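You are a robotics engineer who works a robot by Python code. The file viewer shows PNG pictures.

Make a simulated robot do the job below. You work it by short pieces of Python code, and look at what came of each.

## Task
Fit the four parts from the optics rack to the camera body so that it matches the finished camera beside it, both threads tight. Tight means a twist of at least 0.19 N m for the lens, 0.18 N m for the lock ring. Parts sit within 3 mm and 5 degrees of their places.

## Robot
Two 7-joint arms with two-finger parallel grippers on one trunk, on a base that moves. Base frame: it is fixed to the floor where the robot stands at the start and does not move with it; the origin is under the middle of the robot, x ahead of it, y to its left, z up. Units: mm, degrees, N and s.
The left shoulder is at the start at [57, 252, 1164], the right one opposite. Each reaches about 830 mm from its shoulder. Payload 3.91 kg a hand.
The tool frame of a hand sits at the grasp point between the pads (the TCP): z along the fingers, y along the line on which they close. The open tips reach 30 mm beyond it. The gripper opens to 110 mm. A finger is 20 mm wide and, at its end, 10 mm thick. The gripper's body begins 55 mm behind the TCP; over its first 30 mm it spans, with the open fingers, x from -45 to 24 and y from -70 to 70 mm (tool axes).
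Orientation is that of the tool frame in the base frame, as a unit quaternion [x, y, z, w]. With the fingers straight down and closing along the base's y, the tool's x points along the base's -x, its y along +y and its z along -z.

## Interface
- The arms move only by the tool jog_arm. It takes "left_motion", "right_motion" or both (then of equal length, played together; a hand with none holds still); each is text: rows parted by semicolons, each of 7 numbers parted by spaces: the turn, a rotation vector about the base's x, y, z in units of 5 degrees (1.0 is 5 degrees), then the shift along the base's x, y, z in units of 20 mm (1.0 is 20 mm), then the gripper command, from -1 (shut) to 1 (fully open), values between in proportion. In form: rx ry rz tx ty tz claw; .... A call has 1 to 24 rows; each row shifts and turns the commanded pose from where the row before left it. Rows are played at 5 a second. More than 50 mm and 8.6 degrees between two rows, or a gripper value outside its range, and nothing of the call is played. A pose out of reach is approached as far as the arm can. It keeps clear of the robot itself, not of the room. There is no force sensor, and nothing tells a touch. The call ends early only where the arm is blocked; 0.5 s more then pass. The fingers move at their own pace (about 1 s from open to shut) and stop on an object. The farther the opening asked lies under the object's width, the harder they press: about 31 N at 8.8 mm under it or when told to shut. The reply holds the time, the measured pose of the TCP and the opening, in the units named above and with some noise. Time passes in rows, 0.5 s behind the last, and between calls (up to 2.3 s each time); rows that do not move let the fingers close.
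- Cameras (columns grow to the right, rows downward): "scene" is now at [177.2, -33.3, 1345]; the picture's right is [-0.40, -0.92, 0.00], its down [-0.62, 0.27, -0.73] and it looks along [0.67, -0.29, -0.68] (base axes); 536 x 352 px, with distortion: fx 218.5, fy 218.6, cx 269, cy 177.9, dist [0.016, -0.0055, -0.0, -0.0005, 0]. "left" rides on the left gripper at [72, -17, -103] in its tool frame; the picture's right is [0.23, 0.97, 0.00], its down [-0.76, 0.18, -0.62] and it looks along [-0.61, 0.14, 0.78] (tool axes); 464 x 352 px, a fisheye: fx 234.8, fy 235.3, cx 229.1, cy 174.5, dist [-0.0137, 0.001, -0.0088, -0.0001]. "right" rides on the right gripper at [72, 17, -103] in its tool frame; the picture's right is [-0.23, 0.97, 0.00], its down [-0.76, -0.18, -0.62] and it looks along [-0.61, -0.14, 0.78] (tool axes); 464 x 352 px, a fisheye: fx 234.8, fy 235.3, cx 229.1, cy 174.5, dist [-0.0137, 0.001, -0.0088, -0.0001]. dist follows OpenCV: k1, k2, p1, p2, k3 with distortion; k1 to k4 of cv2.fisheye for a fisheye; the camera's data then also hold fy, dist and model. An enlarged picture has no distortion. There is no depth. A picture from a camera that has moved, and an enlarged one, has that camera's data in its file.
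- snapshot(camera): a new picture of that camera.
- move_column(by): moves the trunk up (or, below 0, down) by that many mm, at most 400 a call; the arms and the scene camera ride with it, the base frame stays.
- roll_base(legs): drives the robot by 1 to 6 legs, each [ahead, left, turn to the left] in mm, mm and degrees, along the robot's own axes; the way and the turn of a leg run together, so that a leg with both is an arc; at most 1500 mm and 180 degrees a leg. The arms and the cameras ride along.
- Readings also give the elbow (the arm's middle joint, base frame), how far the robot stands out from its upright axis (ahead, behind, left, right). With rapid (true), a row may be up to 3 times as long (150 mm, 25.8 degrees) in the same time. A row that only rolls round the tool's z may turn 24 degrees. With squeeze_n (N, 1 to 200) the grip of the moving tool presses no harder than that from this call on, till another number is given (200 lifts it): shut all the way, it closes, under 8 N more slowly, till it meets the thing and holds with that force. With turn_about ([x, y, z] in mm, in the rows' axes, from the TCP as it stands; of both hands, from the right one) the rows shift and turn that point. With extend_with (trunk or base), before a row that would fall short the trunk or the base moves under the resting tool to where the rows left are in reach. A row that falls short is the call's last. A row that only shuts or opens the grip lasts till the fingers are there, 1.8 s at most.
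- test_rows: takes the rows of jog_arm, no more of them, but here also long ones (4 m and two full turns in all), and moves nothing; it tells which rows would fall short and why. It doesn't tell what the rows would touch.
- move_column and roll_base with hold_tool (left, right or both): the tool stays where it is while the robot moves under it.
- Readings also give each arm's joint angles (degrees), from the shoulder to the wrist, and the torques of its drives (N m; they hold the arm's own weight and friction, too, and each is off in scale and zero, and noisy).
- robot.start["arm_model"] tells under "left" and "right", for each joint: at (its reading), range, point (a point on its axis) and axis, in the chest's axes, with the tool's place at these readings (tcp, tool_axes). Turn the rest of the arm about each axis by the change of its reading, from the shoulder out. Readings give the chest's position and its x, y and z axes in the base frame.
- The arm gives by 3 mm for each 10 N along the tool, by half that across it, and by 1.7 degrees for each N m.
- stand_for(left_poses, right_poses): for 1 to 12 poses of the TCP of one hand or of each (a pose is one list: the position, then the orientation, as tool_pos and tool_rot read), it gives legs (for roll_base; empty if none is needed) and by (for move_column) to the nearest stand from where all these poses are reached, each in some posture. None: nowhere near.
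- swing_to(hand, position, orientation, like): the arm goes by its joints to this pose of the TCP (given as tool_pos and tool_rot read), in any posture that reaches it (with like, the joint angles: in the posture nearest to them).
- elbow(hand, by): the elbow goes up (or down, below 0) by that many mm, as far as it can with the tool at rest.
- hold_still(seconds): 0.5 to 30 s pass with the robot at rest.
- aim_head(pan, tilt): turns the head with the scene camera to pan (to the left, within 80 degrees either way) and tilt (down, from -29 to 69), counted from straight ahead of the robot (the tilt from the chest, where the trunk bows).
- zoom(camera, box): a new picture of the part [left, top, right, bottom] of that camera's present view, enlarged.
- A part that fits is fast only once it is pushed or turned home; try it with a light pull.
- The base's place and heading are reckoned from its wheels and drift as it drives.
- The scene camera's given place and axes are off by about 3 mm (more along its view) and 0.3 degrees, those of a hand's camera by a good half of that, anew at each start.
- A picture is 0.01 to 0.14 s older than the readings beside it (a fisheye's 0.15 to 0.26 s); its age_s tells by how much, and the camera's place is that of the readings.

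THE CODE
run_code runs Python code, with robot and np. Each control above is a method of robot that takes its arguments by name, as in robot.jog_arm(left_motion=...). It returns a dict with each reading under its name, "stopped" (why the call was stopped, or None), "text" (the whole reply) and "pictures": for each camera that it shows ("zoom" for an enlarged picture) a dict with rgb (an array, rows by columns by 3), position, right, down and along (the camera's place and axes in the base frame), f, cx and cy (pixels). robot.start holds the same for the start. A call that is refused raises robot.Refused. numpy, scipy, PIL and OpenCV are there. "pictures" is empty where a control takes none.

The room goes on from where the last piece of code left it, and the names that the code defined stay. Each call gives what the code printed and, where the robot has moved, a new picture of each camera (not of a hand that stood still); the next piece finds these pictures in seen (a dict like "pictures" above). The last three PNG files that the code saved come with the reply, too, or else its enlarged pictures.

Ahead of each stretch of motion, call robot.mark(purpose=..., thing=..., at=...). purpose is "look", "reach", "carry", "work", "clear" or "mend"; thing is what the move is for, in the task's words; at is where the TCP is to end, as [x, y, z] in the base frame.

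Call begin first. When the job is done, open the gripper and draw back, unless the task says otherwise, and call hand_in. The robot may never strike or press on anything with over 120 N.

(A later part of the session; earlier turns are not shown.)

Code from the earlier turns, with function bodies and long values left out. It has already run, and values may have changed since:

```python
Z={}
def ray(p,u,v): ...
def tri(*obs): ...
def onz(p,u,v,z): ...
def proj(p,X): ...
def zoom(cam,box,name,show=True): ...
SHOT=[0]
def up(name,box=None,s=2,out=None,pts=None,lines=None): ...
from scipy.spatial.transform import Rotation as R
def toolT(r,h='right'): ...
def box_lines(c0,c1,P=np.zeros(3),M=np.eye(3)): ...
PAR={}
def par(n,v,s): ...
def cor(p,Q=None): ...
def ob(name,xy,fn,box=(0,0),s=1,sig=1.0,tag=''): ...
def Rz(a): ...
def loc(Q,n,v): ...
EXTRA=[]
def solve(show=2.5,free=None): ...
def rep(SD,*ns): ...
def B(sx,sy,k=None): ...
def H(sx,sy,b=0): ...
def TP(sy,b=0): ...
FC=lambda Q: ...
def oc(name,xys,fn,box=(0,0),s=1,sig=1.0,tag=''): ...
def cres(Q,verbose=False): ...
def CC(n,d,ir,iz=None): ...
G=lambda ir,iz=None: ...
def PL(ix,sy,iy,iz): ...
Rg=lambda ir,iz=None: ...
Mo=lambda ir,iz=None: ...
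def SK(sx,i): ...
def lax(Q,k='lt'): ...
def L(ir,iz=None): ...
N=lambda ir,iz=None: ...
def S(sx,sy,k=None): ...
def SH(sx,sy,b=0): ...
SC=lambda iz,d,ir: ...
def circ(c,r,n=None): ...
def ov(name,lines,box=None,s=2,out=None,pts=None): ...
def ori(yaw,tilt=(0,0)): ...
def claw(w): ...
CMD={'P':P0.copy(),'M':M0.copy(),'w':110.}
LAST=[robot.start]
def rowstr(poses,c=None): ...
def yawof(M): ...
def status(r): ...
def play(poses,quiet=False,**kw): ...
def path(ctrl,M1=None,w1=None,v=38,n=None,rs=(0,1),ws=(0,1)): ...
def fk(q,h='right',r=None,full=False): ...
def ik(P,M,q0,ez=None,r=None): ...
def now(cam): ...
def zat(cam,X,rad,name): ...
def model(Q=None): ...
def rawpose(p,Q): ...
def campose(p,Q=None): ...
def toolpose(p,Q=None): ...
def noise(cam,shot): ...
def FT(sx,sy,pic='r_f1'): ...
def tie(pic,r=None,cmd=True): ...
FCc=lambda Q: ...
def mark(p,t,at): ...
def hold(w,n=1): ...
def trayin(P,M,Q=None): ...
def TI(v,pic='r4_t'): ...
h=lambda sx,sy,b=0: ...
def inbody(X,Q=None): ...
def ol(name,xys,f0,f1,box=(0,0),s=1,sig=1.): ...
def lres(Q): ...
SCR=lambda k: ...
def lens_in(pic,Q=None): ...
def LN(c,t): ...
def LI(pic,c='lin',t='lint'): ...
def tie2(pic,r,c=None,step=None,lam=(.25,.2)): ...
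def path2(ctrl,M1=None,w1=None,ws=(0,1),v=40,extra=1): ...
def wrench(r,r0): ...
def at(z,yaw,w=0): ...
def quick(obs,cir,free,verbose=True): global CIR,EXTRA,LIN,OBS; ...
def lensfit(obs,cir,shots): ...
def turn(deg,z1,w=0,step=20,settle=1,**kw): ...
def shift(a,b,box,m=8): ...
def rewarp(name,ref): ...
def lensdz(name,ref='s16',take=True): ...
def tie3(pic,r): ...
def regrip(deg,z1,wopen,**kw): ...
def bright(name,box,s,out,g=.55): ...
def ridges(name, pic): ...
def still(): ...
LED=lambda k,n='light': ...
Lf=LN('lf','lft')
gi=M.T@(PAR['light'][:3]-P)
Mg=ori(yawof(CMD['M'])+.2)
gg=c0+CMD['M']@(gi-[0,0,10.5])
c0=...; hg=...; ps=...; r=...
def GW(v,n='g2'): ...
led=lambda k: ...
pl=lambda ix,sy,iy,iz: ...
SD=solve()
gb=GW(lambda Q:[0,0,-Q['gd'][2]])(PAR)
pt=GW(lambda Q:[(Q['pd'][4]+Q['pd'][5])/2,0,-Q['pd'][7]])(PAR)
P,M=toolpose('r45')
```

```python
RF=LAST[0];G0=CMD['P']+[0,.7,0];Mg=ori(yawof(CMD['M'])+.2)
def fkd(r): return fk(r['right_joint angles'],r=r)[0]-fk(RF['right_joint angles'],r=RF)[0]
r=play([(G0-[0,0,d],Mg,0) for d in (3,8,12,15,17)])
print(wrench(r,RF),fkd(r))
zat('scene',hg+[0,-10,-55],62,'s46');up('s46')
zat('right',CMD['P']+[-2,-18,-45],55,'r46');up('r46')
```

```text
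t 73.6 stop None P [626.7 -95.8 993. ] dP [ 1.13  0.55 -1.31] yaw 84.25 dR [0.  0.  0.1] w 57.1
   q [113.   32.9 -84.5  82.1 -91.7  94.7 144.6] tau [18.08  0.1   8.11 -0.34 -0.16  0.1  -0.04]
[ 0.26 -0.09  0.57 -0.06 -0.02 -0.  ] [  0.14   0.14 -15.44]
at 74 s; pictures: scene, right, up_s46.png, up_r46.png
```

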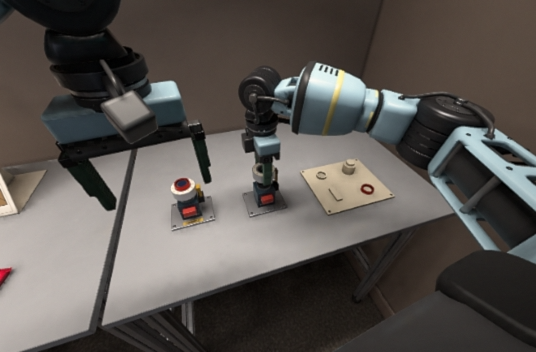

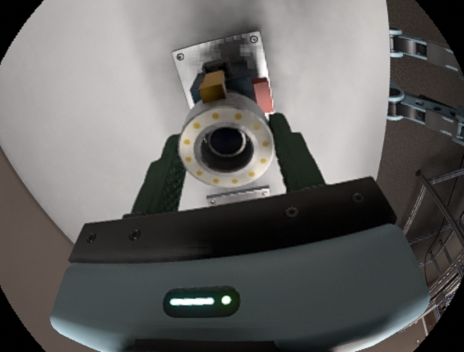

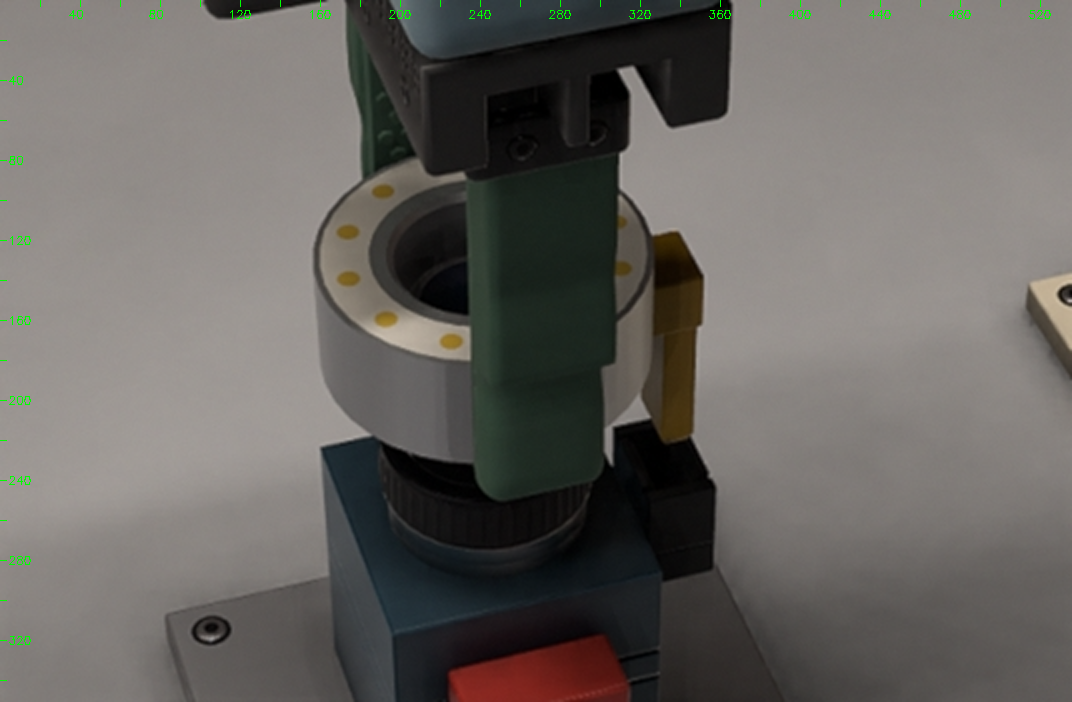

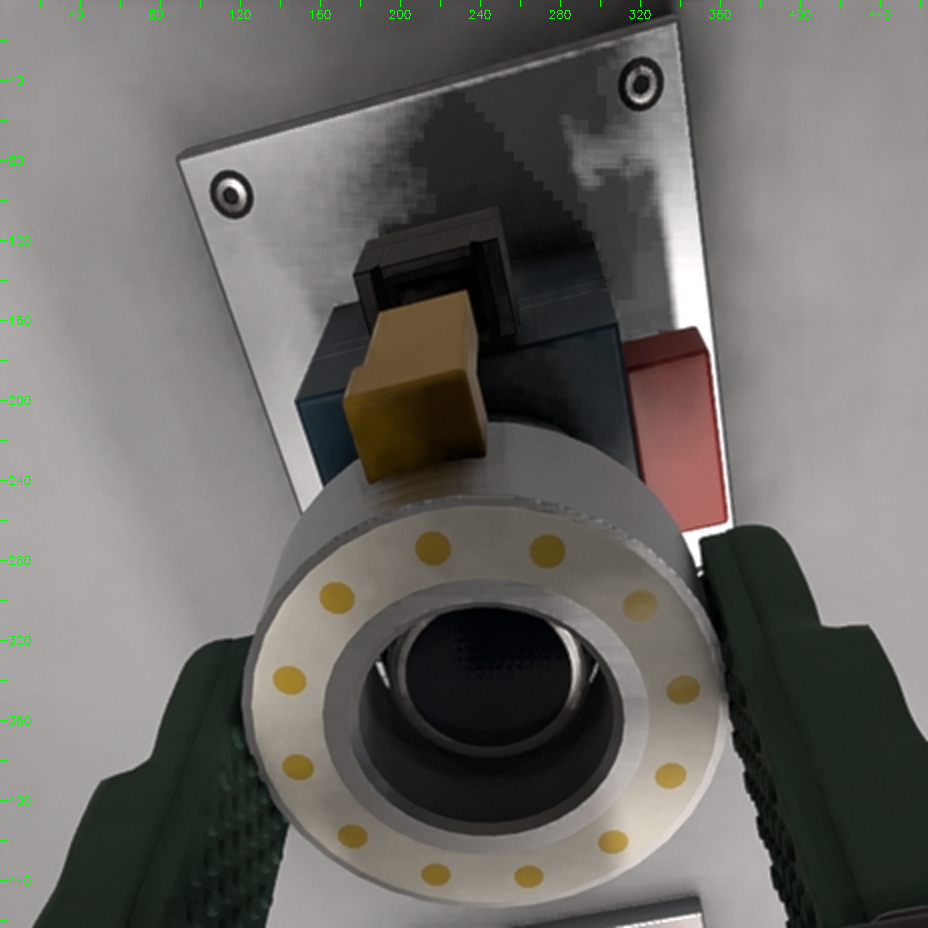

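```python
def lightfit(pic,leds,body):
    sh=Z[pic]['shot'];noise('scene',sh)
    par('g3',list(PAR['body'][:3]+[0,0,50])+[-95.9,0,0],[.5,.5,20,3,.5,.5])
    SD=quick([(pic,xy,GW(led(k),'g3')) for k,xy in leds]+[(pic,xy,f) for xy,f in body],[],['g3','n_scene_%d'%sh])
    print('light top',PAR['g3'][:3]-PAR['body'][:3],'heading err %.2f'%(PAR['g3'][3]-PAR['body'][3]+90),'tilt',PAR['g3'][4:],'sd',SD['g3'][:3])
lightfit('s46',[(-4,(451,341)),(-5,(386,319)),(-6,(348,278)),(-7,(348,232)),(-8,(383,191)),(-1,(622,268))],[((320,448),B(1,1)),((396,633),B(-1,1)),((661,573),B(-1,-1)),((211,629),SCR('bodyBL'))])
r=play([(G0-[0,0,d],Mg,0) for d in (20,24,27,29,30.5)])
print(wrench(r,RF),fkd(r))
zat('scene',hg+[0,-10,-55],62,'s47');up('s47')
zat('right',CMD['P']+[-2,-18,-45],55,'r47');up('r47')
```

```text
rms 0.4223359216656003
light top [-0.1  -0.17 61.88] heading err 0.25 tilt [-0.03  0.06] sd [0.47 0.26 0.53]
t 74.8 stop None P [626.3 -96.4 981.5] dP [ 0.73 -0.05  0.69] yaw 84.41 dR [ 0.08 -0.09  0.26] w 57.1
   q [111.8  33.1 -84.9  82.2 -92.4  93.4 144.5] tau [17.42  1.29  7.18 -0.36 -0.46  0.38 -0.02]
[-2.45 -2.56 -1.1  -0.01 -0.57 -0.02] [  0.1   -0.25 -28.55]
at 75 s; pictures: scene, right, up_s47.png, up_r47.png
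```

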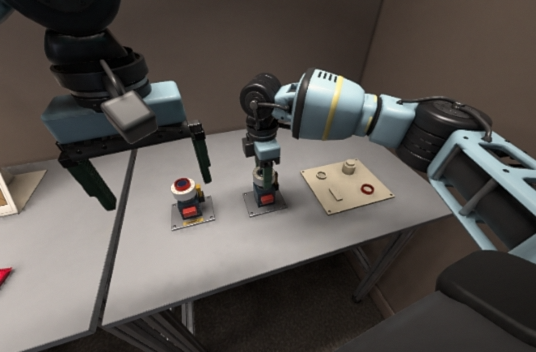

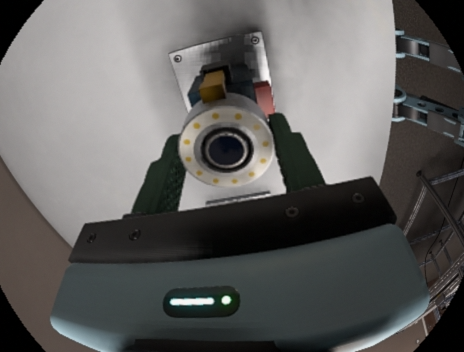

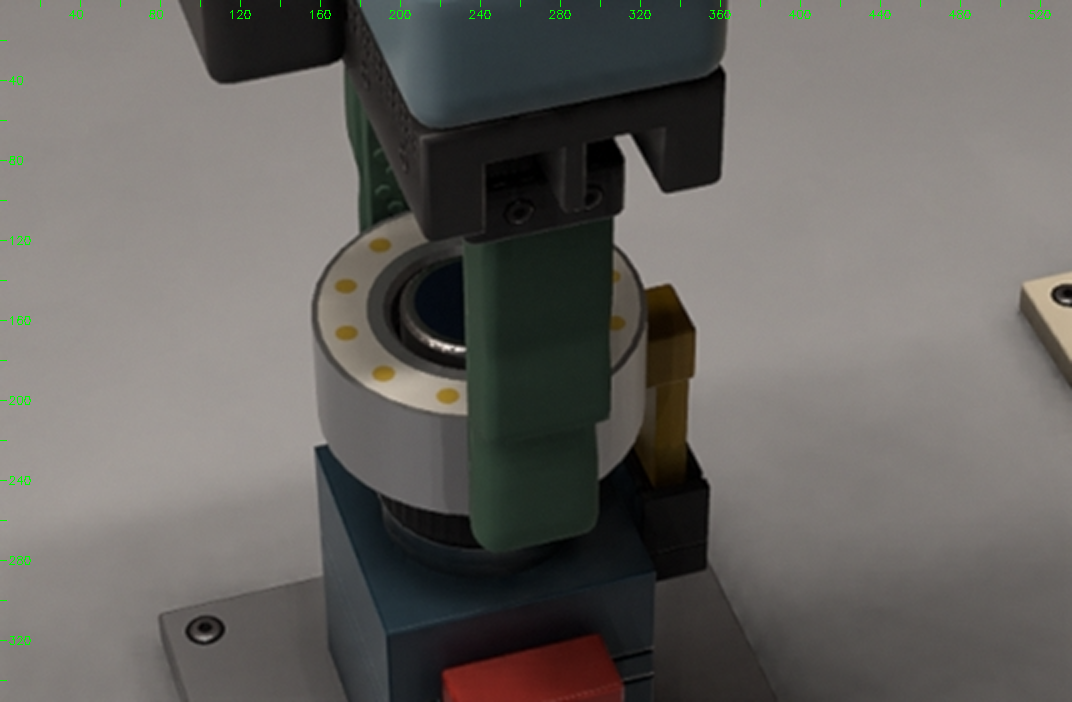

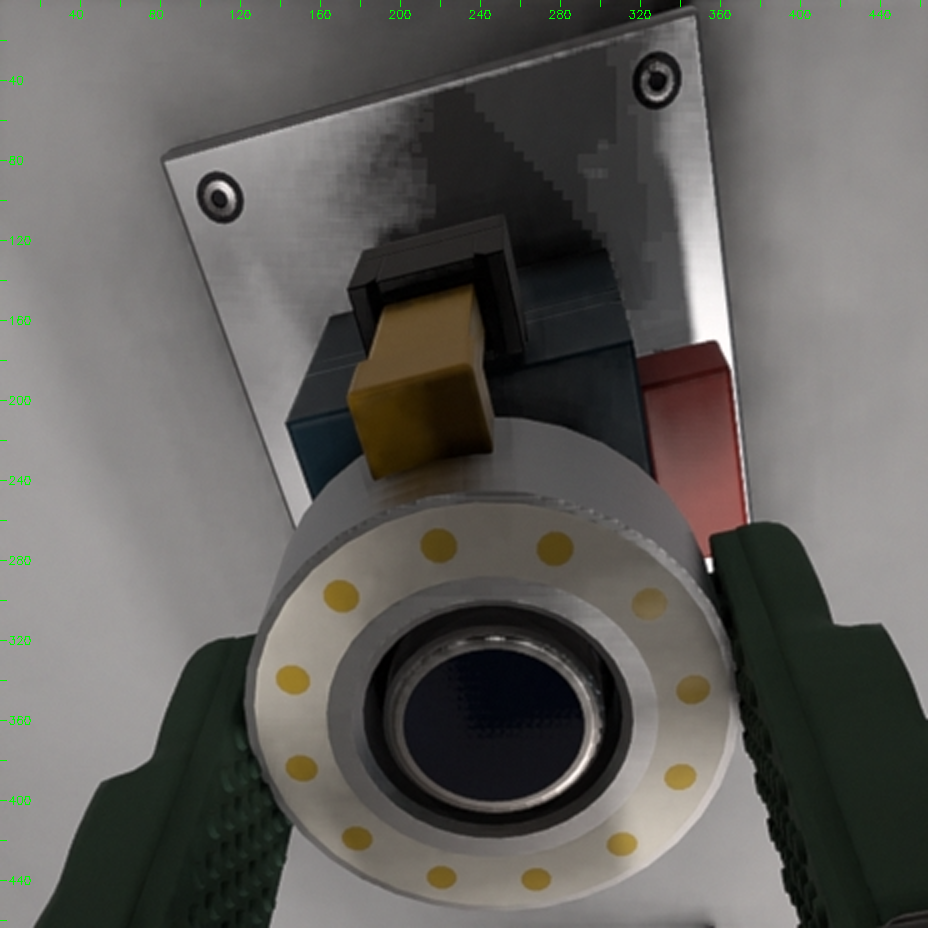

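```python
lightfit('s47',[(-4,(447,395)),(-5,(383,373)),(-6,(346,332)),(-7,(346,286)),(-8,(380,245))],[((315,448),B(1,1)),((390,632),B(-1,1)),((655,573),B(-1,-1)),((205,629),SCR('bodyBL'))])
rest=PAR['g3'][2]-PAR['body'][2]-PAR['sm'][0];print('rest',rest)
assert 3<rest<9
mark('work','ring light',CMD['P']-[0,0,rest])
d0=30.5
r=play([(G0-[0,0,d0+f*(rest+2)],Mg,0) for f in (.35,.7,.9,1)])
print(wrench(r,RF),fkd(r))
zat('scene',hg+[0,-10,-55],62,'s48');up('s48')
```

```text
rms 0.42582234891627097
light top [-0.04 -0.17 49.57] heading err 0.14 tilt [0.01 0.09] sd [0.48 0.26 0.58]
rest 6.842171300718974
t 75.7 stop None P [625.8 -96.4 973.9] dP [ 0.23 -0.05  1.93] yaw 84.41 dR [ 0.08 -0.09  0.26] w 57.1
   q [111.2  33.1 -85.1  82.1 -92.9  92.8 144.5] tau [15.11  1.17  5.46 -0.6  -0.49  0.42 -0.01]
[-1.33 -2.13 -5.76 -0.14 -0.36 -0.03] [  0.12   1.04 -36.04]
at 76 s; pictures: scene, right, up_s48.png
```

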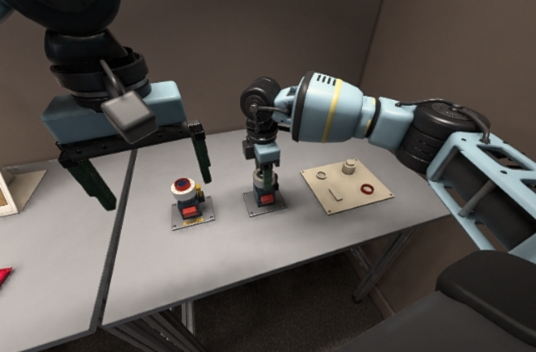

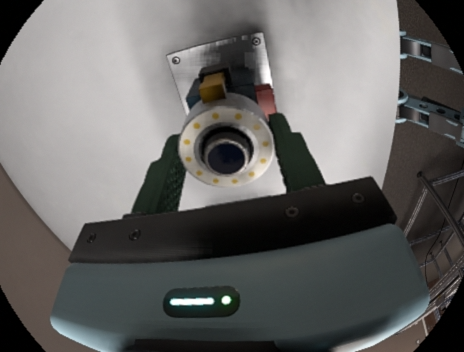

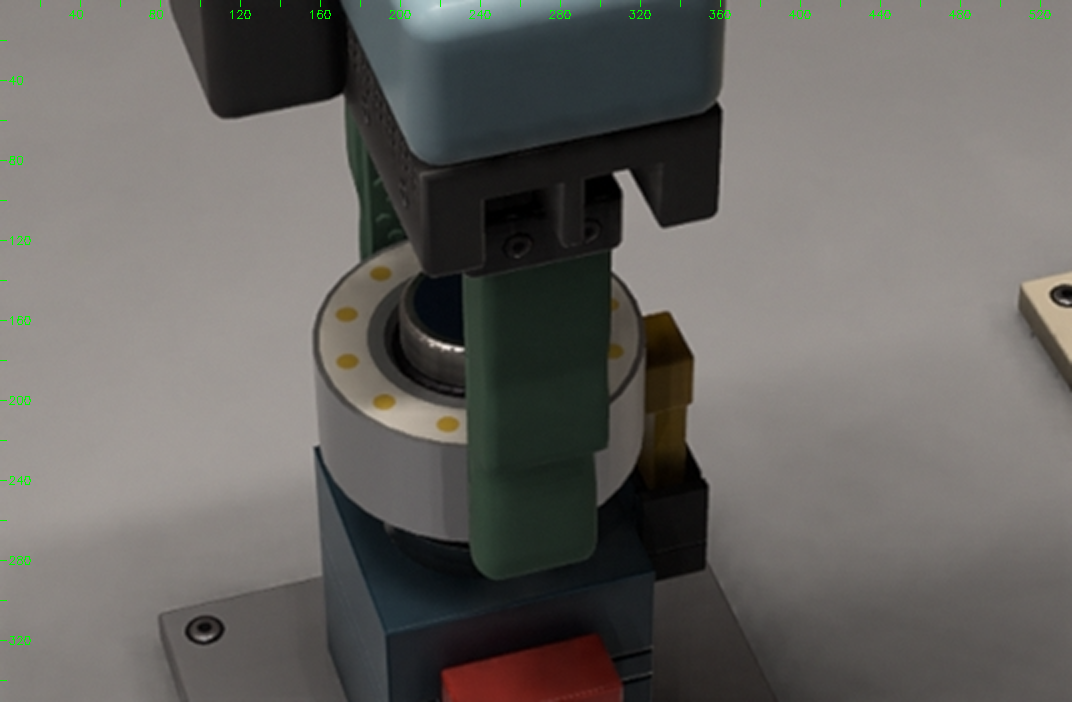

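```python
lightfit('s48',[(-4,(447,424)),(-5,(384,401)),(-6,(347,360)),(-7,(346,314)),(-8,(380,273))],[((314,448),B(1,1)),((389,632),B(-1,1)),((654,573),B(-1,-1)),((204,629),SCR('bodyBL'))])
print('sample',PAR['sm'],'ring',PAR['ring'],PAR['rd'],'plate',PAR['zs'])
q=np.array(LAST[0]['right_joint angles'])
gr=PAR['ring']+[0,0,30-8.6]
for yaw in (0,20,40,60,90,120,150,180,-90,-45):
    print(yaw,ik(gr,ori(yaw),np.array([110,70,-95,89,-92,80,(-162-yaw+180)%360-180.]),1150)[0].round(0))
```

```text
rms 0.4305572721342632
light top [-0.05 -0.16 43.13] heading err 0.32 tilt [0.03 0.01] sd [0.48 0.26 0.59]
sample [ 42.73  53.49  50.44 -31.97 -12.2 ] ring [ 534.29 -394.24  877.55] [18.14 14.21 12.18 10.22] plate [867.16 867.09]
0 [ 110.   72.  -98.   89.  -91.   79. -162.]
20 [ 134.   67. -131.   86.  -78.   69.  172.]
40 [110.  72. -98.  89. -91.  79. 158.]
60 [110.  72. -98.  89. -91.  79. 138.]
90 [110.  72. -98.  89. -91.  79. 108.]
120 [110.  72. -98.  89. -91.  79.  78.]
150 [110.  72. -98.  89. -91.  79.  48.]
180 [110.  72. -98.  89. -91.  79.  18.]
-90 [110.  72. -98.  89. -91.  79. -72.]
-45 [ 110.   72.  -98.   89.  -91.   79. -117.]
at 76 s; pictures: none, as the robot has not moved
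```

```python
gr=PAR['ring']+[0,0,21.7];prer=gr+[0,0,30]
c0=CMD['P'].copy()
mark('clear','ring light',c0)
r=play(hold(72),quiet=True);print(r['right_gripper_width'])
if r['right_gripper_width']>68:
    mark('reach','lock ring',gr)
    sv=dict(CMD);y0=yawof(CMD['M'])
    first=[(c0+[0,0,d],ori(y0+a),72) for d,a in ((9,3),(22,10))]
    CMD.update(P=first[-1][0],M=first[-1][1])
    ps=first+path2([c0+[0,0,85],prer+[10,40,90],prer],ori(205),54,ws=(.3,.8),extra=0)
    CMD.update(sv)
    for p,m,w in ps: print(p,round(yawof(m)),round(w))
    r=play(ps);r=still()
    zat('right',PAR['ring']+[0,0,-5],32,'r51');tie2('r51',r,dict(CMD));ov('r51',model()['ring']);up('r51')
    zat('scene',PAR['body'][:3]+[0,-5,12],58,'s51');up('s51')
```

```text
72.0
[625.57 -96.35 980.97] 87 72
[625.57 -96.35 993.97] 94 72
[ 624.22 -100.64 1006.65] 98 72
[ 619.97 -114.14 1016.64] 106 72
[ 613.93 -133.39 1022.42] 114 72
[ 606.75 -156.29 1024.95] 122 72
[ 598.78 -181.81 1024.82] 130 72
[ 590.28 -209.07 1022.32] 138 69
[ 581.52 -237.23 1017.64] 146 66
[ 572.8  -265.43 1010.94] 154 63
[ 564.38 -292.77 1002.38] 161 60
[ 556.55 -318.38  992.15] 169 57
[ 549.58 -341.39  980.47] 177 55
[ 543.72 -361.    967.68] -175 54
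[ 539.17 -376.53  954.27] -167 54
[ 536.06 -387.56  941.08] -159 54
[ 534.29 -394.24  929.25] -155 54
t 80.4 stop None P [ 535.8 -395.   927.9] dP [ 1.51 -0.76 -1.35] yaw -155.04 dR [ 0.11  0.02 -0.04] w 54.0
   q [107.2  72.6 -88.4  90.4 -92.1  84.8  -7.3] tau [10.73  2.29  8.02  0.15 -0.12 -0.12 -0.03]
t 80.9 stop None P [ 535.4 -394.9  927.4] dP [ 1.11 -0.66 -1.85] yaw -155.18 dR [ 0.11  0.02 -0.18] w 54.0
   q [107.1  72.6 -88.4  90.5 -92.1  84.8  -7.1] tau [11.3   1.86  7.76 -0.08 -0.07  0.05  0.06]
at 81 s; pictures: scene, right, ov_r51.png, up_r51.png, up_s51.png
```

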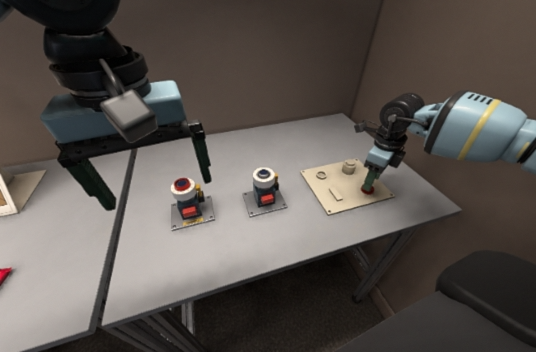

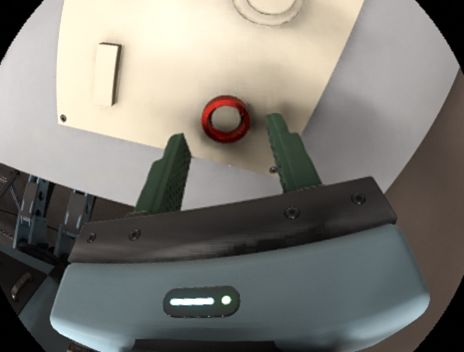

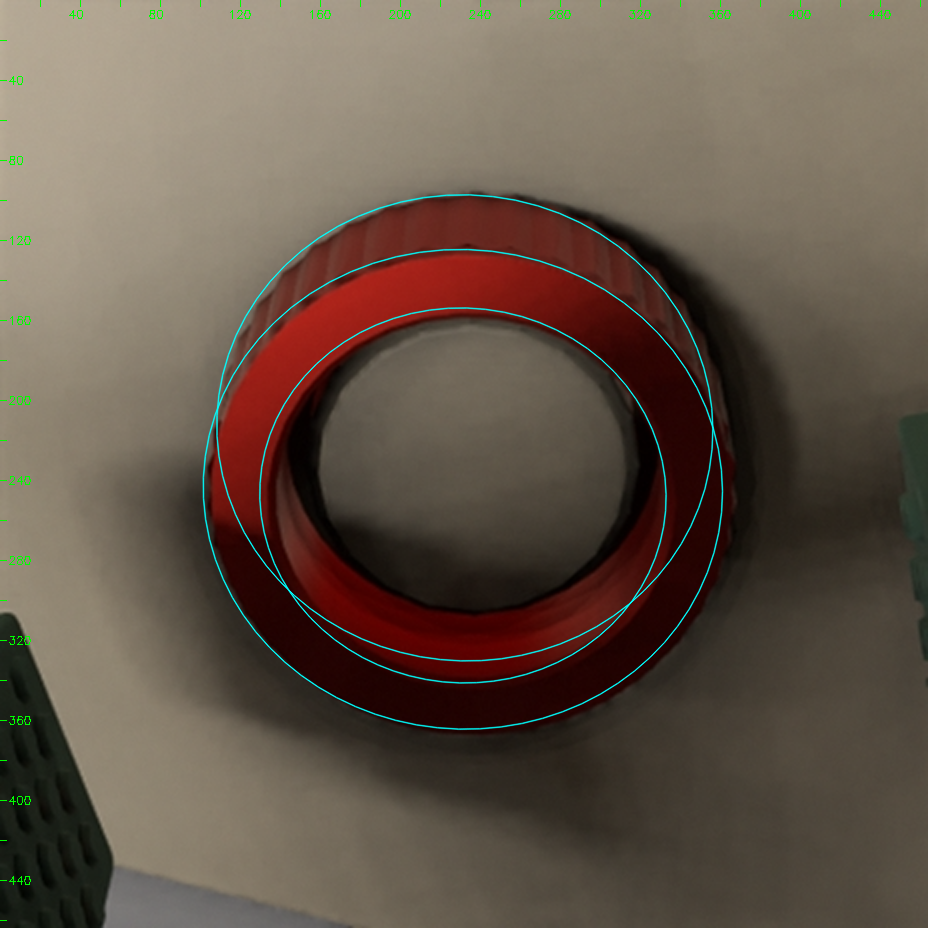

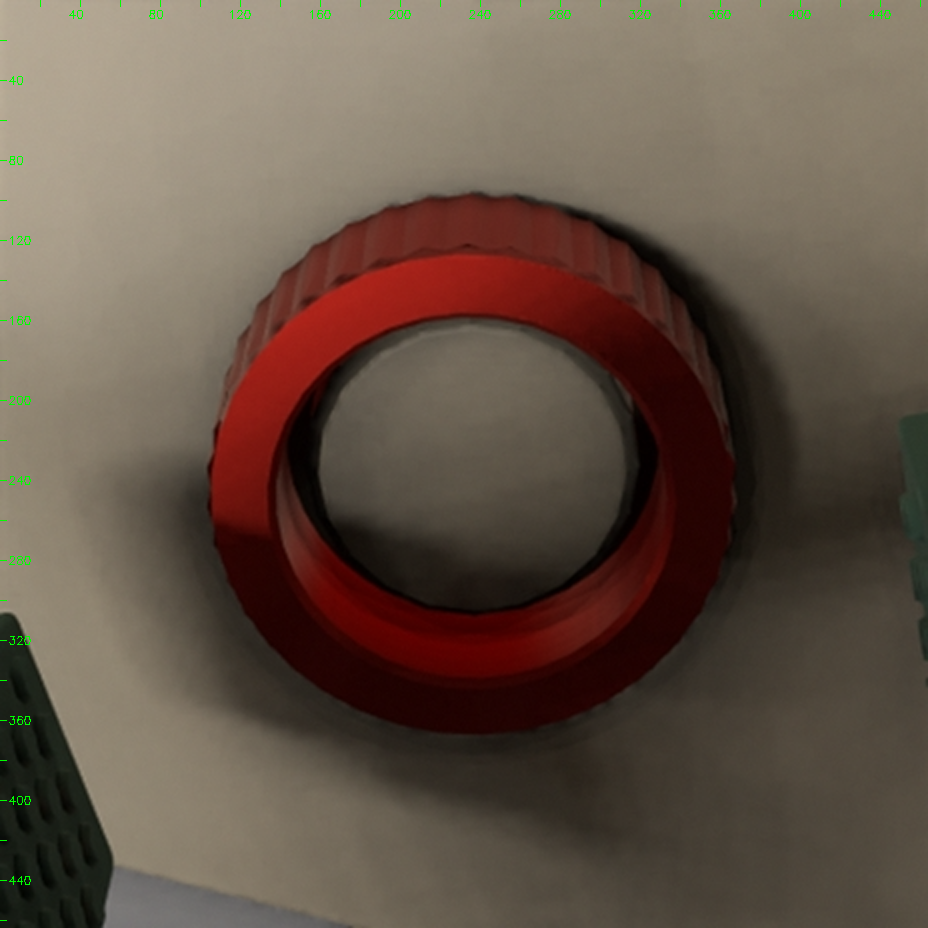

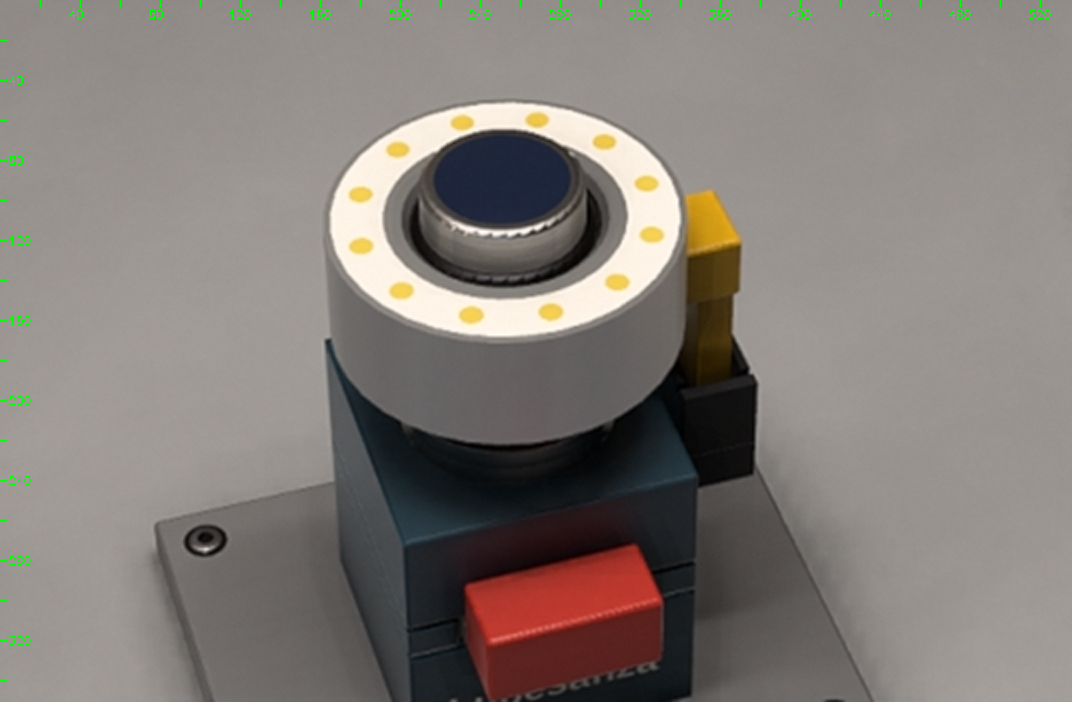

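```python
oc('r51',[(210,490),(736,490),(472,251),(472,735),(290,322),(660,670),(285,668)],Rg(0),s=2,sig=1.3);oc('r51',[(267,490),(677,492),(472,313),(472,688)],Rg(1),s=2,sig=1.3);oc('r51',[(472,193),(330,236),(615,236)],Rg(0,3),s=2,sig=1.3)
zat('right',np.r_[PAR['rackFL'],PAR['zs'][0]],20,'r51a');zat('right',np.r_[PAR['rackFR'],PAR['zs'][0]],20,'r51b')
SD=solve();rep(SD,'ring','rd','c_right','zs')
P,M=toolpose('r51');ri=M.T@(PAR['ring']-P);print('ring top in tool',ri,'tool-cmd',P-CMD['P'])
lightfit('s51',[(0,(646,183)),(-1,(651,234)),(-2,(617,282)),(-3,(550,312)),(-4,(471,314)),(-5,(401,290)),(-6,(361,246)),(-7,(360,194)),(-8,(398,149)),(-9,(462,122)),(-10,(537,119)),(-11,(604,142))],[((325,340),B(1,1)),((407,545),B(-1,1)),((697,476),B(-1,-1)),((205,539),SCR('bodyBL'))])
```

```text
rms 0.5156765194831051
  big r2_t tray [172.75 380.75] [-1.18 -4.04]
ring [ 534.4  -394.06  877.85] +- [0.26 0.28 0.55]
rd [18.21 14.2  12.22 10.51] +- [0.07 0.07 0.48 0.32]
c_right [ 1.33  0.07 -4.32 -0.02 -0.05  0.14] +- [0.21 0.34 0.43 0.06 0.06 0.06]
zs [867.26 867.16] +- [0.6  0.57]
ring top in tool [ 0.35 -0.65 50.69] tool-cmd [ 0.15 -0.63 -0.71]
rms 0.26175053907218143
light top [-0.02 -0.15 42.97] heading err 0.24 tilt [-0.04 -0.01] sd [0.46 0.25 0.5 ]
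at 81 s; pictures: 248_zoom.png, 250_zoom.png
```

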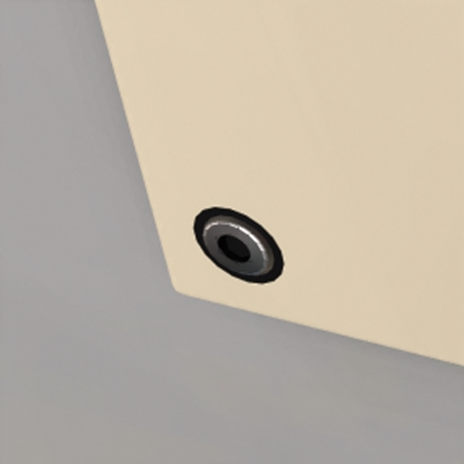

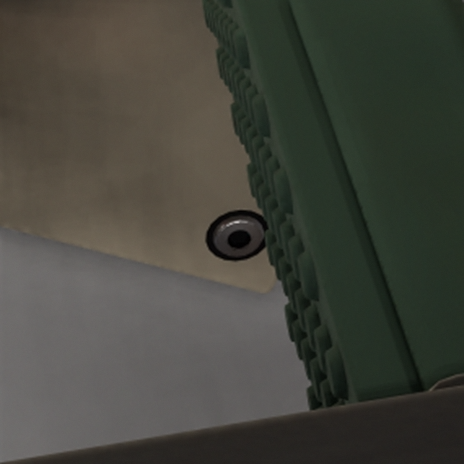

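```python
c0=CMD['P'].copy();Mr=CMD['M']
gr=c0+Mr@(ri-[0,0,21.8])
mark('reach','lock ring',gr)
ps=path([c0+Mr@[ri[0],ri[1],10],gr],Mr,45,n=4,ws=(.3,.9));ps+=[(gr,Mr,45),(gr,Mr,0)]
r=play(ps)
if 33<r['right_gripper_width']<38:
    hr=PAR['body'][:3]+[0,0,50.8+7+32.3]
    mark('carry','lock ring',PAR['body'][:3]+[0,0,46+32.3])
    r=play([(gr+[0,0,d],ori(205+a),0) for d,a in ((3,0),(9,0),(17,3),(26,8))])
    if 33<r['right_gripper_width']<38:
        c0=CMD['P'].copy()
        ps=path2([c0+[5,10,110],hr+[-15,-70,35],hr],ori(31),extra=0)
        print(len(ps),[round(yawof(m)) for p,m,w in ps]);print(np.array([p for p,m,w in ps]))
        r=play(ps);r=still();print(SHOT)
        zat('right',hr+[0,0,-42],52,'r56');tie2('r56',r);up('r56')
        zat('scene',hr+[0,-3,-52],58,'s56');up('s56')
        zat('left',hr+[0,-3,-52],58,'l56');up('l56')
```

```text
t 82.6 stop None P [ 535.1 -393.5  897.7] dP [ 0.77  0.01 -2.66] yaw -155.18 dR [ 0.    0.   -0.18] w 34.7
   q [103.9  71.8 -89.2  89.5 -93.1  80.9  -7.1] tau [11.66  2.52  7.85  0.27  0.07  0.01 -0.06]
t 83.8 stop None P [ 534.  -394.8  924.6] dP [-0.33 -1.29 -1.76] yaw -147.23 dR [ 0.03 -0.11 -0.23] w 34.7
   q [106.1  72.5 -87.5  90.4 -92.5  84.6 -15. ] tau [11.72  1.94  8.09 -0.25 -0.02  0.04  0.02]
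23 [-143, -135, -127, -119, -111, -103, -94, -86, -78, -70, -62, -54, -46, -38, -30, -22, -14, -5, 3, 11, 19, 27, 31]
[[ 534.86 -392.3   934.84]
 [ 535.87 -389.7   944.67]
 [ 537.52 -385.17  955.45]
 [ 539.93 -378.3   966.63]
 [ 543.15 -368.94  977.57]
 [ 547.11 -357.23  987.8 ]
 [ 551.7  -343.47  997.  ]
 [ 556.79 -328.02 1005.02]
 [ 562.26 -311.25 1011.84]
 [ 567.99 -293.52 1017.46]
 [ 573.87 -275.14 1021.92]
 [ 579.79 -256.43 1025.3 ]
 [ 585.66 -237.66 1027.65]
 [ 591.4  -219.11 1029.05]
 [ 596.91 -201.03 1029.55]
 [ 602.12 -183.65 1029.25]
 [ 606.96 -167.19 1028.22]
 [ 611.37 -151.85 1026.52]
 [ 615.3  -137.79 1024.26]
 [ 618.71 -125.18 1021.53]
 [ 621.56 -114.13 1018.43]
 [ 623.85 -104.75 1015.08]
 [ 625.58  -97.07 1011.65]]
t 88.8 stop None P [ 628.7  -97.3 1010.6] dP [ 3.12 -0.23 -1.05] yaw 30.85 dR [ 0.    0.   -0.15] w 34.7
   q [ 113.    32.5  -82.7   81.1  -91.7   96.8 -162.5] tau [18.4   0.14  7.9   0.11  0.04 -0.01  0.  ]
t 89.3 stop None P [ 625.7  -97.  1009.7] dP [ 0.12  0.07 -1.95] yaw 30.74 dR [ 0.    0.   -0.26] w 34.7
   q [ 112.9   32.5  -82.7   81.3  -91.7   96.7 -162.3] tau [18.16  0.18  7.96  0.05  0.09  0.07 -0.07]
[54]
at 89 s; pictures: scene, right, up_r56.png, up_s56.png, up_l56.png
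```

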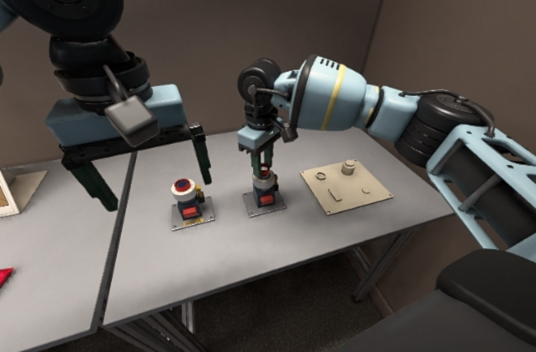

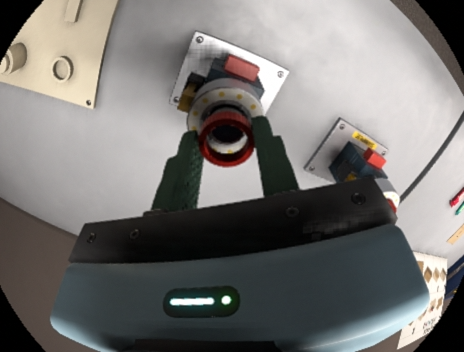

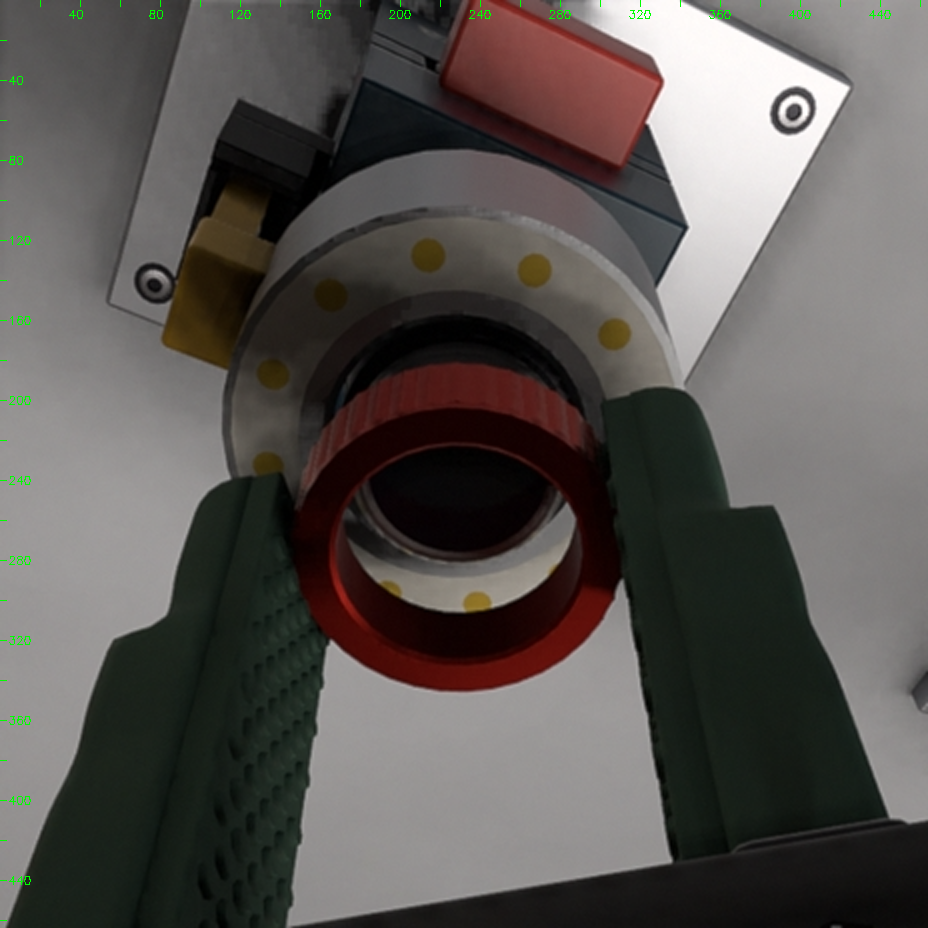

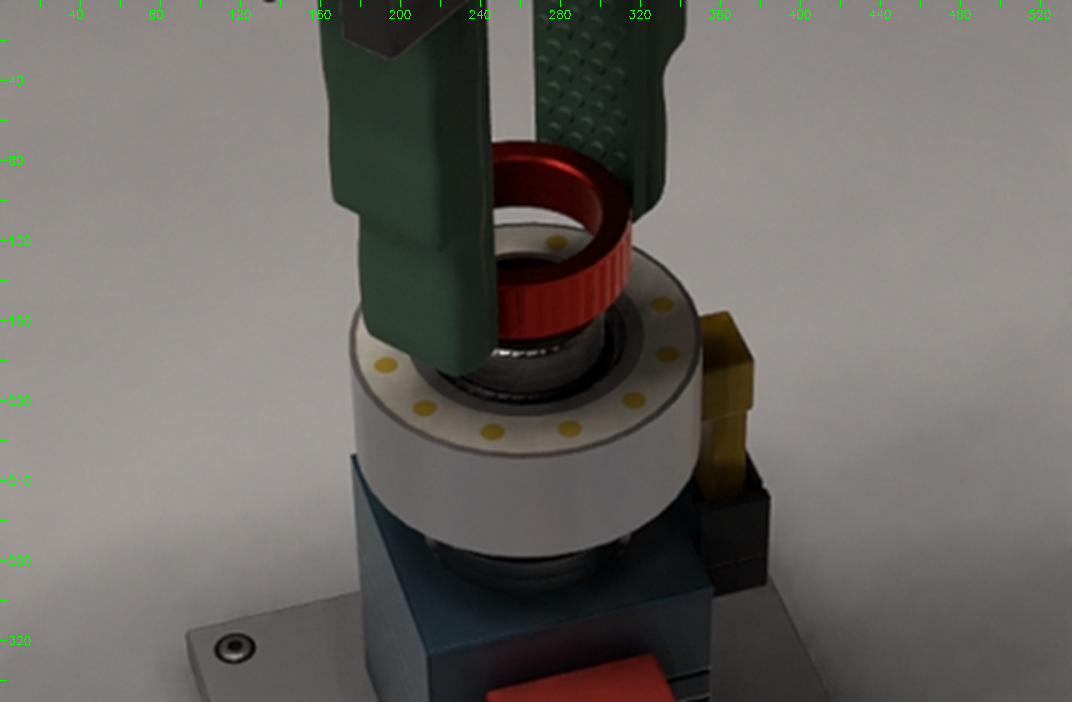

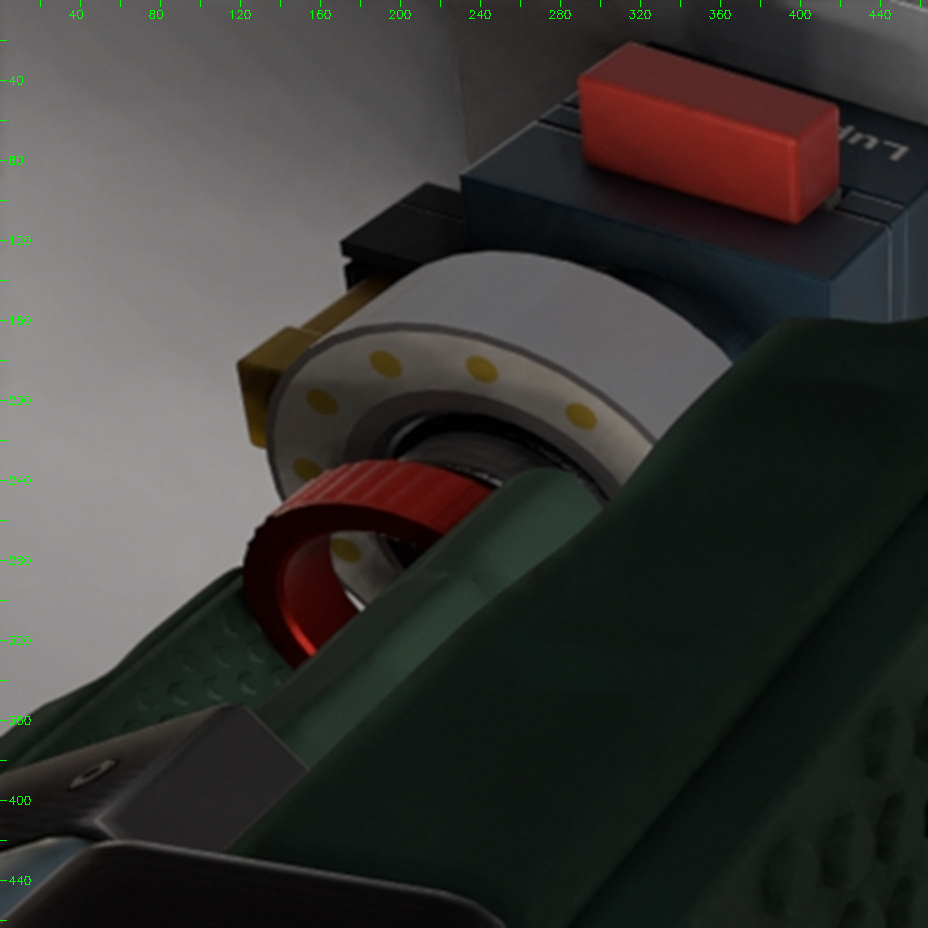

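```python
par('g4',list(PAR['body'][:3]+[0,0,43])+[-95.7,0,0],[1,1,2,1,.3,.3])
for k,xy in [(0,(272,373)),(-1,(330,295)),(-2,(428,255)),(-3,(534,270)),(-4,(614,333))]: ob('r56',xy,GW(led(k),'g4'),s=2,sig=.7,tag='led')
for xy,f in [((364,78),B(-1,-1)),((689,228),B(-1,1)),((794,110),SCR('bodyFL')),((154,284),SCR('bodyBR'))]: ob('r56',xy,f,s=2,tag='body')
for k,xy in [(0,(662,304)),(-1,(668,354)),(-2,(634,400)),(-3,(569,429)),(-4,(492,432)),(-5,(425,408)),(-6,(385,365)),(-10,(556,242))]: ob('s56',xy,GW(led(k),'g4'),s=2,sig=.6,tag='led')
for xy,f in [((350,456),B(1,1)),((428,653),B(-1,1)),((235,647),SCR('bodyBL'))]: ob('s56',xy,f,s=2,tag='body')
for k,xy in [(-1,(322,401)),(-2,(385,363)),(-3,(481,369)),(-4,(581,415)),(1,(346,549))]: ob('l56',xy,GW(led(k),'g4'),s=2,sig=.7,tag='led')
for xy,f in [((461,177),B(-1,-1)),((832,279),B(-1,1))]: ob('l56',xy,f,s=2,tag='body')
par('r2',PAR['body'][:3]+[0,0,67],10);par('r2t',[0,0],3)
def RN(c,t):
    def mk(ir,iz=None): return lambda Q:(Q[c]-lax(Q,t)*(0 if iz is None else Q['rd'][iz]),Q['rd'][ir],lax(Q,t))
    return mk
R2=RN('r2','r2t')
oc('r56',[(294,550),(457,405),(457,691),(570,650),(345,652),(350,445),(565,443)],R2(0),s=2,sig=1.2);oc('r56',[(329,552),(457,442),(457,663)],R2(1),s=2,sig=1.2);oc('r56',[(457,362),(350,403),(560,400)],R2(0,3),s=2,sig=1.2)
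oc('s56',[(632,213),(525,141),(525,287),(600,265)],R2(0),s=2,sig=1.2);oc('s56',[(525,340),(600,316)],R2(0,3),s=2,sig=1.2);oc('s56',[(525,156),(607,213)],R2(1),s=2,sig=1.5)
oc('l56',[(243,570),(340,503),(290,660)],R2(0),s=2,sig=1.2);oc('l56',[(380,459),(480,483)],R2(0,3),s=2,sig=1.2)
oc('r56',[(460,562),(390,535),(535,530)],lambda Q:(Q['lf'],12.2),s=2,sig=2)
SD=solve();cres(PAR,True);rep(SD,'r2','r2t','g4','body','rd','c_right')
rb=R2(0,3)(PAR)[0];print('ring bottom',rb-PAR['body'][:3],'lens top',PAR['lf']-PAR['body'][:3],'light',PAR['g4'][:3]-PAR['body'][:3])
P,M=toolpose('r56');print('tool-cmd',P-CMD['P'],'ring top in tool',M.T@(PAR['r2']-P),'tool lean',np.degrees(M[:2,2]))
ll=[circ(*R2(0)(PAR)),circ(*R2(1)(PAR)),circ(*R2(0,3)(PAR))]
ov('s56',ll,[160,40,380,240],4);ov('r56',ll)
```

```text
rms 0.5085153990999056
  big r2_t tray [172.75 380.75] [-1.18 -4.04]
  circ l_tray  [0.85 3.12 1.05]
  circ s_light  [-2.04 -1.05 -0.4   0.08]
  circ r_ring  [ 6.38 -1.93 -1.08]
  circ s_lens  [ 0.52  4.12  0.49  2.73 -0.56]
  circ r9_r  [-0.4  -1.2  -0.2  -1.22 -4.16]
  circ r9_r  [-0.27  1.12 -4.25]
  circ r9_g  [ 0.04  1.24 -2.25]
  circ r40  [0.32 2.33]
r2 [626.84 -96.82 989.32] +- [0.33 0.25 0.59]
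r2t [-0.55  0.42] +- [1.   0.62]
g4 [625.69 -97.69 964.17 -95.49   0.01   0.03] +- [0.27 0.22 0.54 0.16 0.21 0.22]
body [625.58 -97.08 921.54  -5.83] +- [0.21 0.18 0.5  0.08]
rd [18.16 14.19 12.25 10.67] +- [0.07 0.07 0.48 0.24]
c_right [ 1.31  0.11 -4.33 -0.02 -0.04  0.14] +- [0.21 0.33 0.42 0.06 0.06 0.06]
ring bottom [ 1.18  0.16 57.11] lens top [ 0.08  0.   50.66] light [ 0.11 -0.61 42.63]
tool-cmd [ 0.56  0.1  -1.09] ring top in tool [-0.67 -0.25 21.24] tool lean [-0.01  0.07]
at 89 s; pictures: ov_s56.png, ov_r56.png
```

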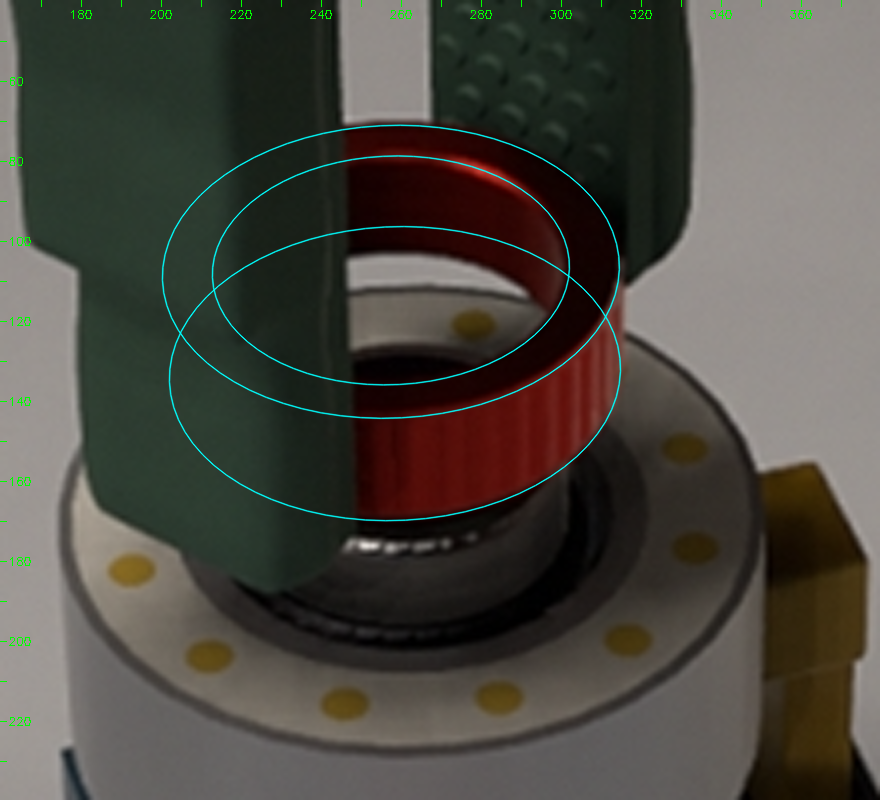

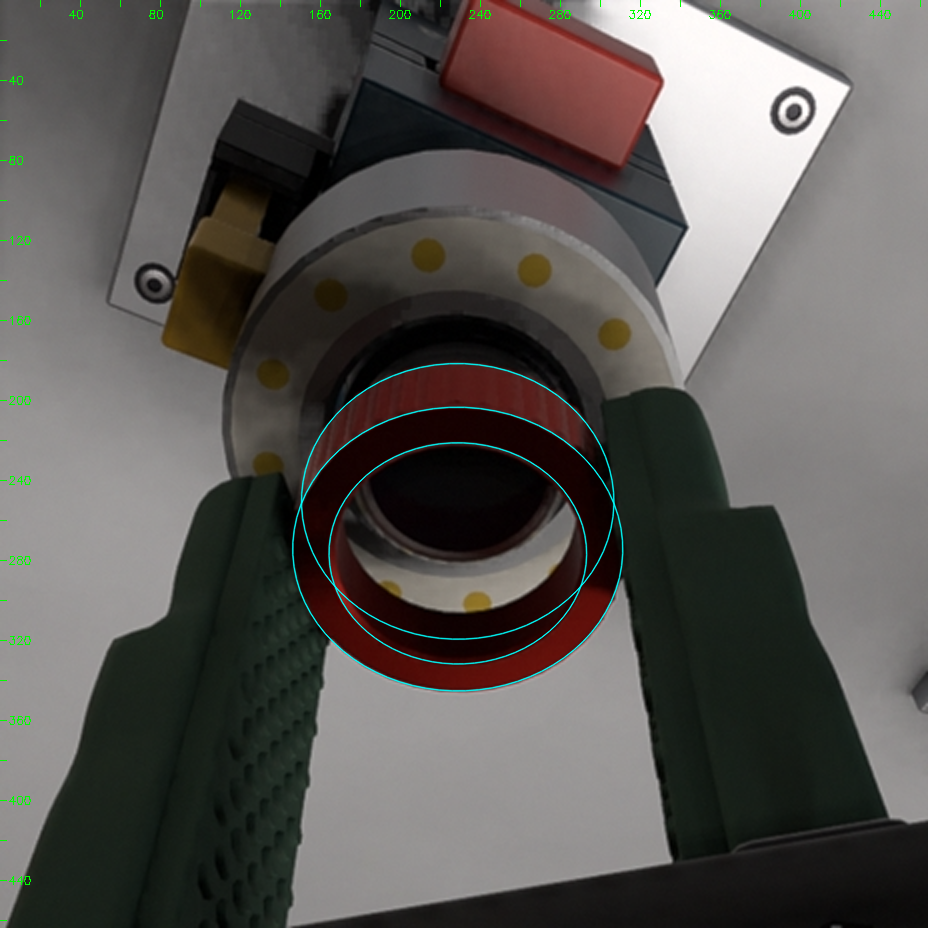

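```python
RF=LAST[0];Z0=CMD['P'][2]
ecc=np.array([-.6,-.15,0.])
AX=CMD['P']+[-.5,-.05,0]
ECC=[1.]
def at(z,yaw,w=0):
    e=ori(yaw)@ecc*ECC[0]
    return (np.array([AX[0]-e[0],AX[1]-e[1],z]),ori(yaw),w)
YAW=[31.]
r=play([at(Z0-d,31) for d in (2,5.5,9,11.5,13)])
print('wrench',wrench(r,RF),fkd(r))
zat('scene',hr+[0,-3,-52],58,'s57');up('s57',[140,60,400,300],4)
```

```text
t 90.4 stop None P [625.2 -98.2 997.8] dP [ 0.71 -0.9  -0.85] yaw 30.74 dR [ 0.14 -0.08 -0.26] w 34.7
   q [ 112.8   33.1  -84.4   82.2  -91.5   94.8 -162. ] tau [17.41  0.16  7.41 -0.17  0.05  0.53 -0.04]
wrench [ 1.03  0.19 -0.61 -0.4   0.47 -0.03] [ -1.6   -0.36 -10.93]
at 90 s; pictures: scene, right, up_s57.png
```

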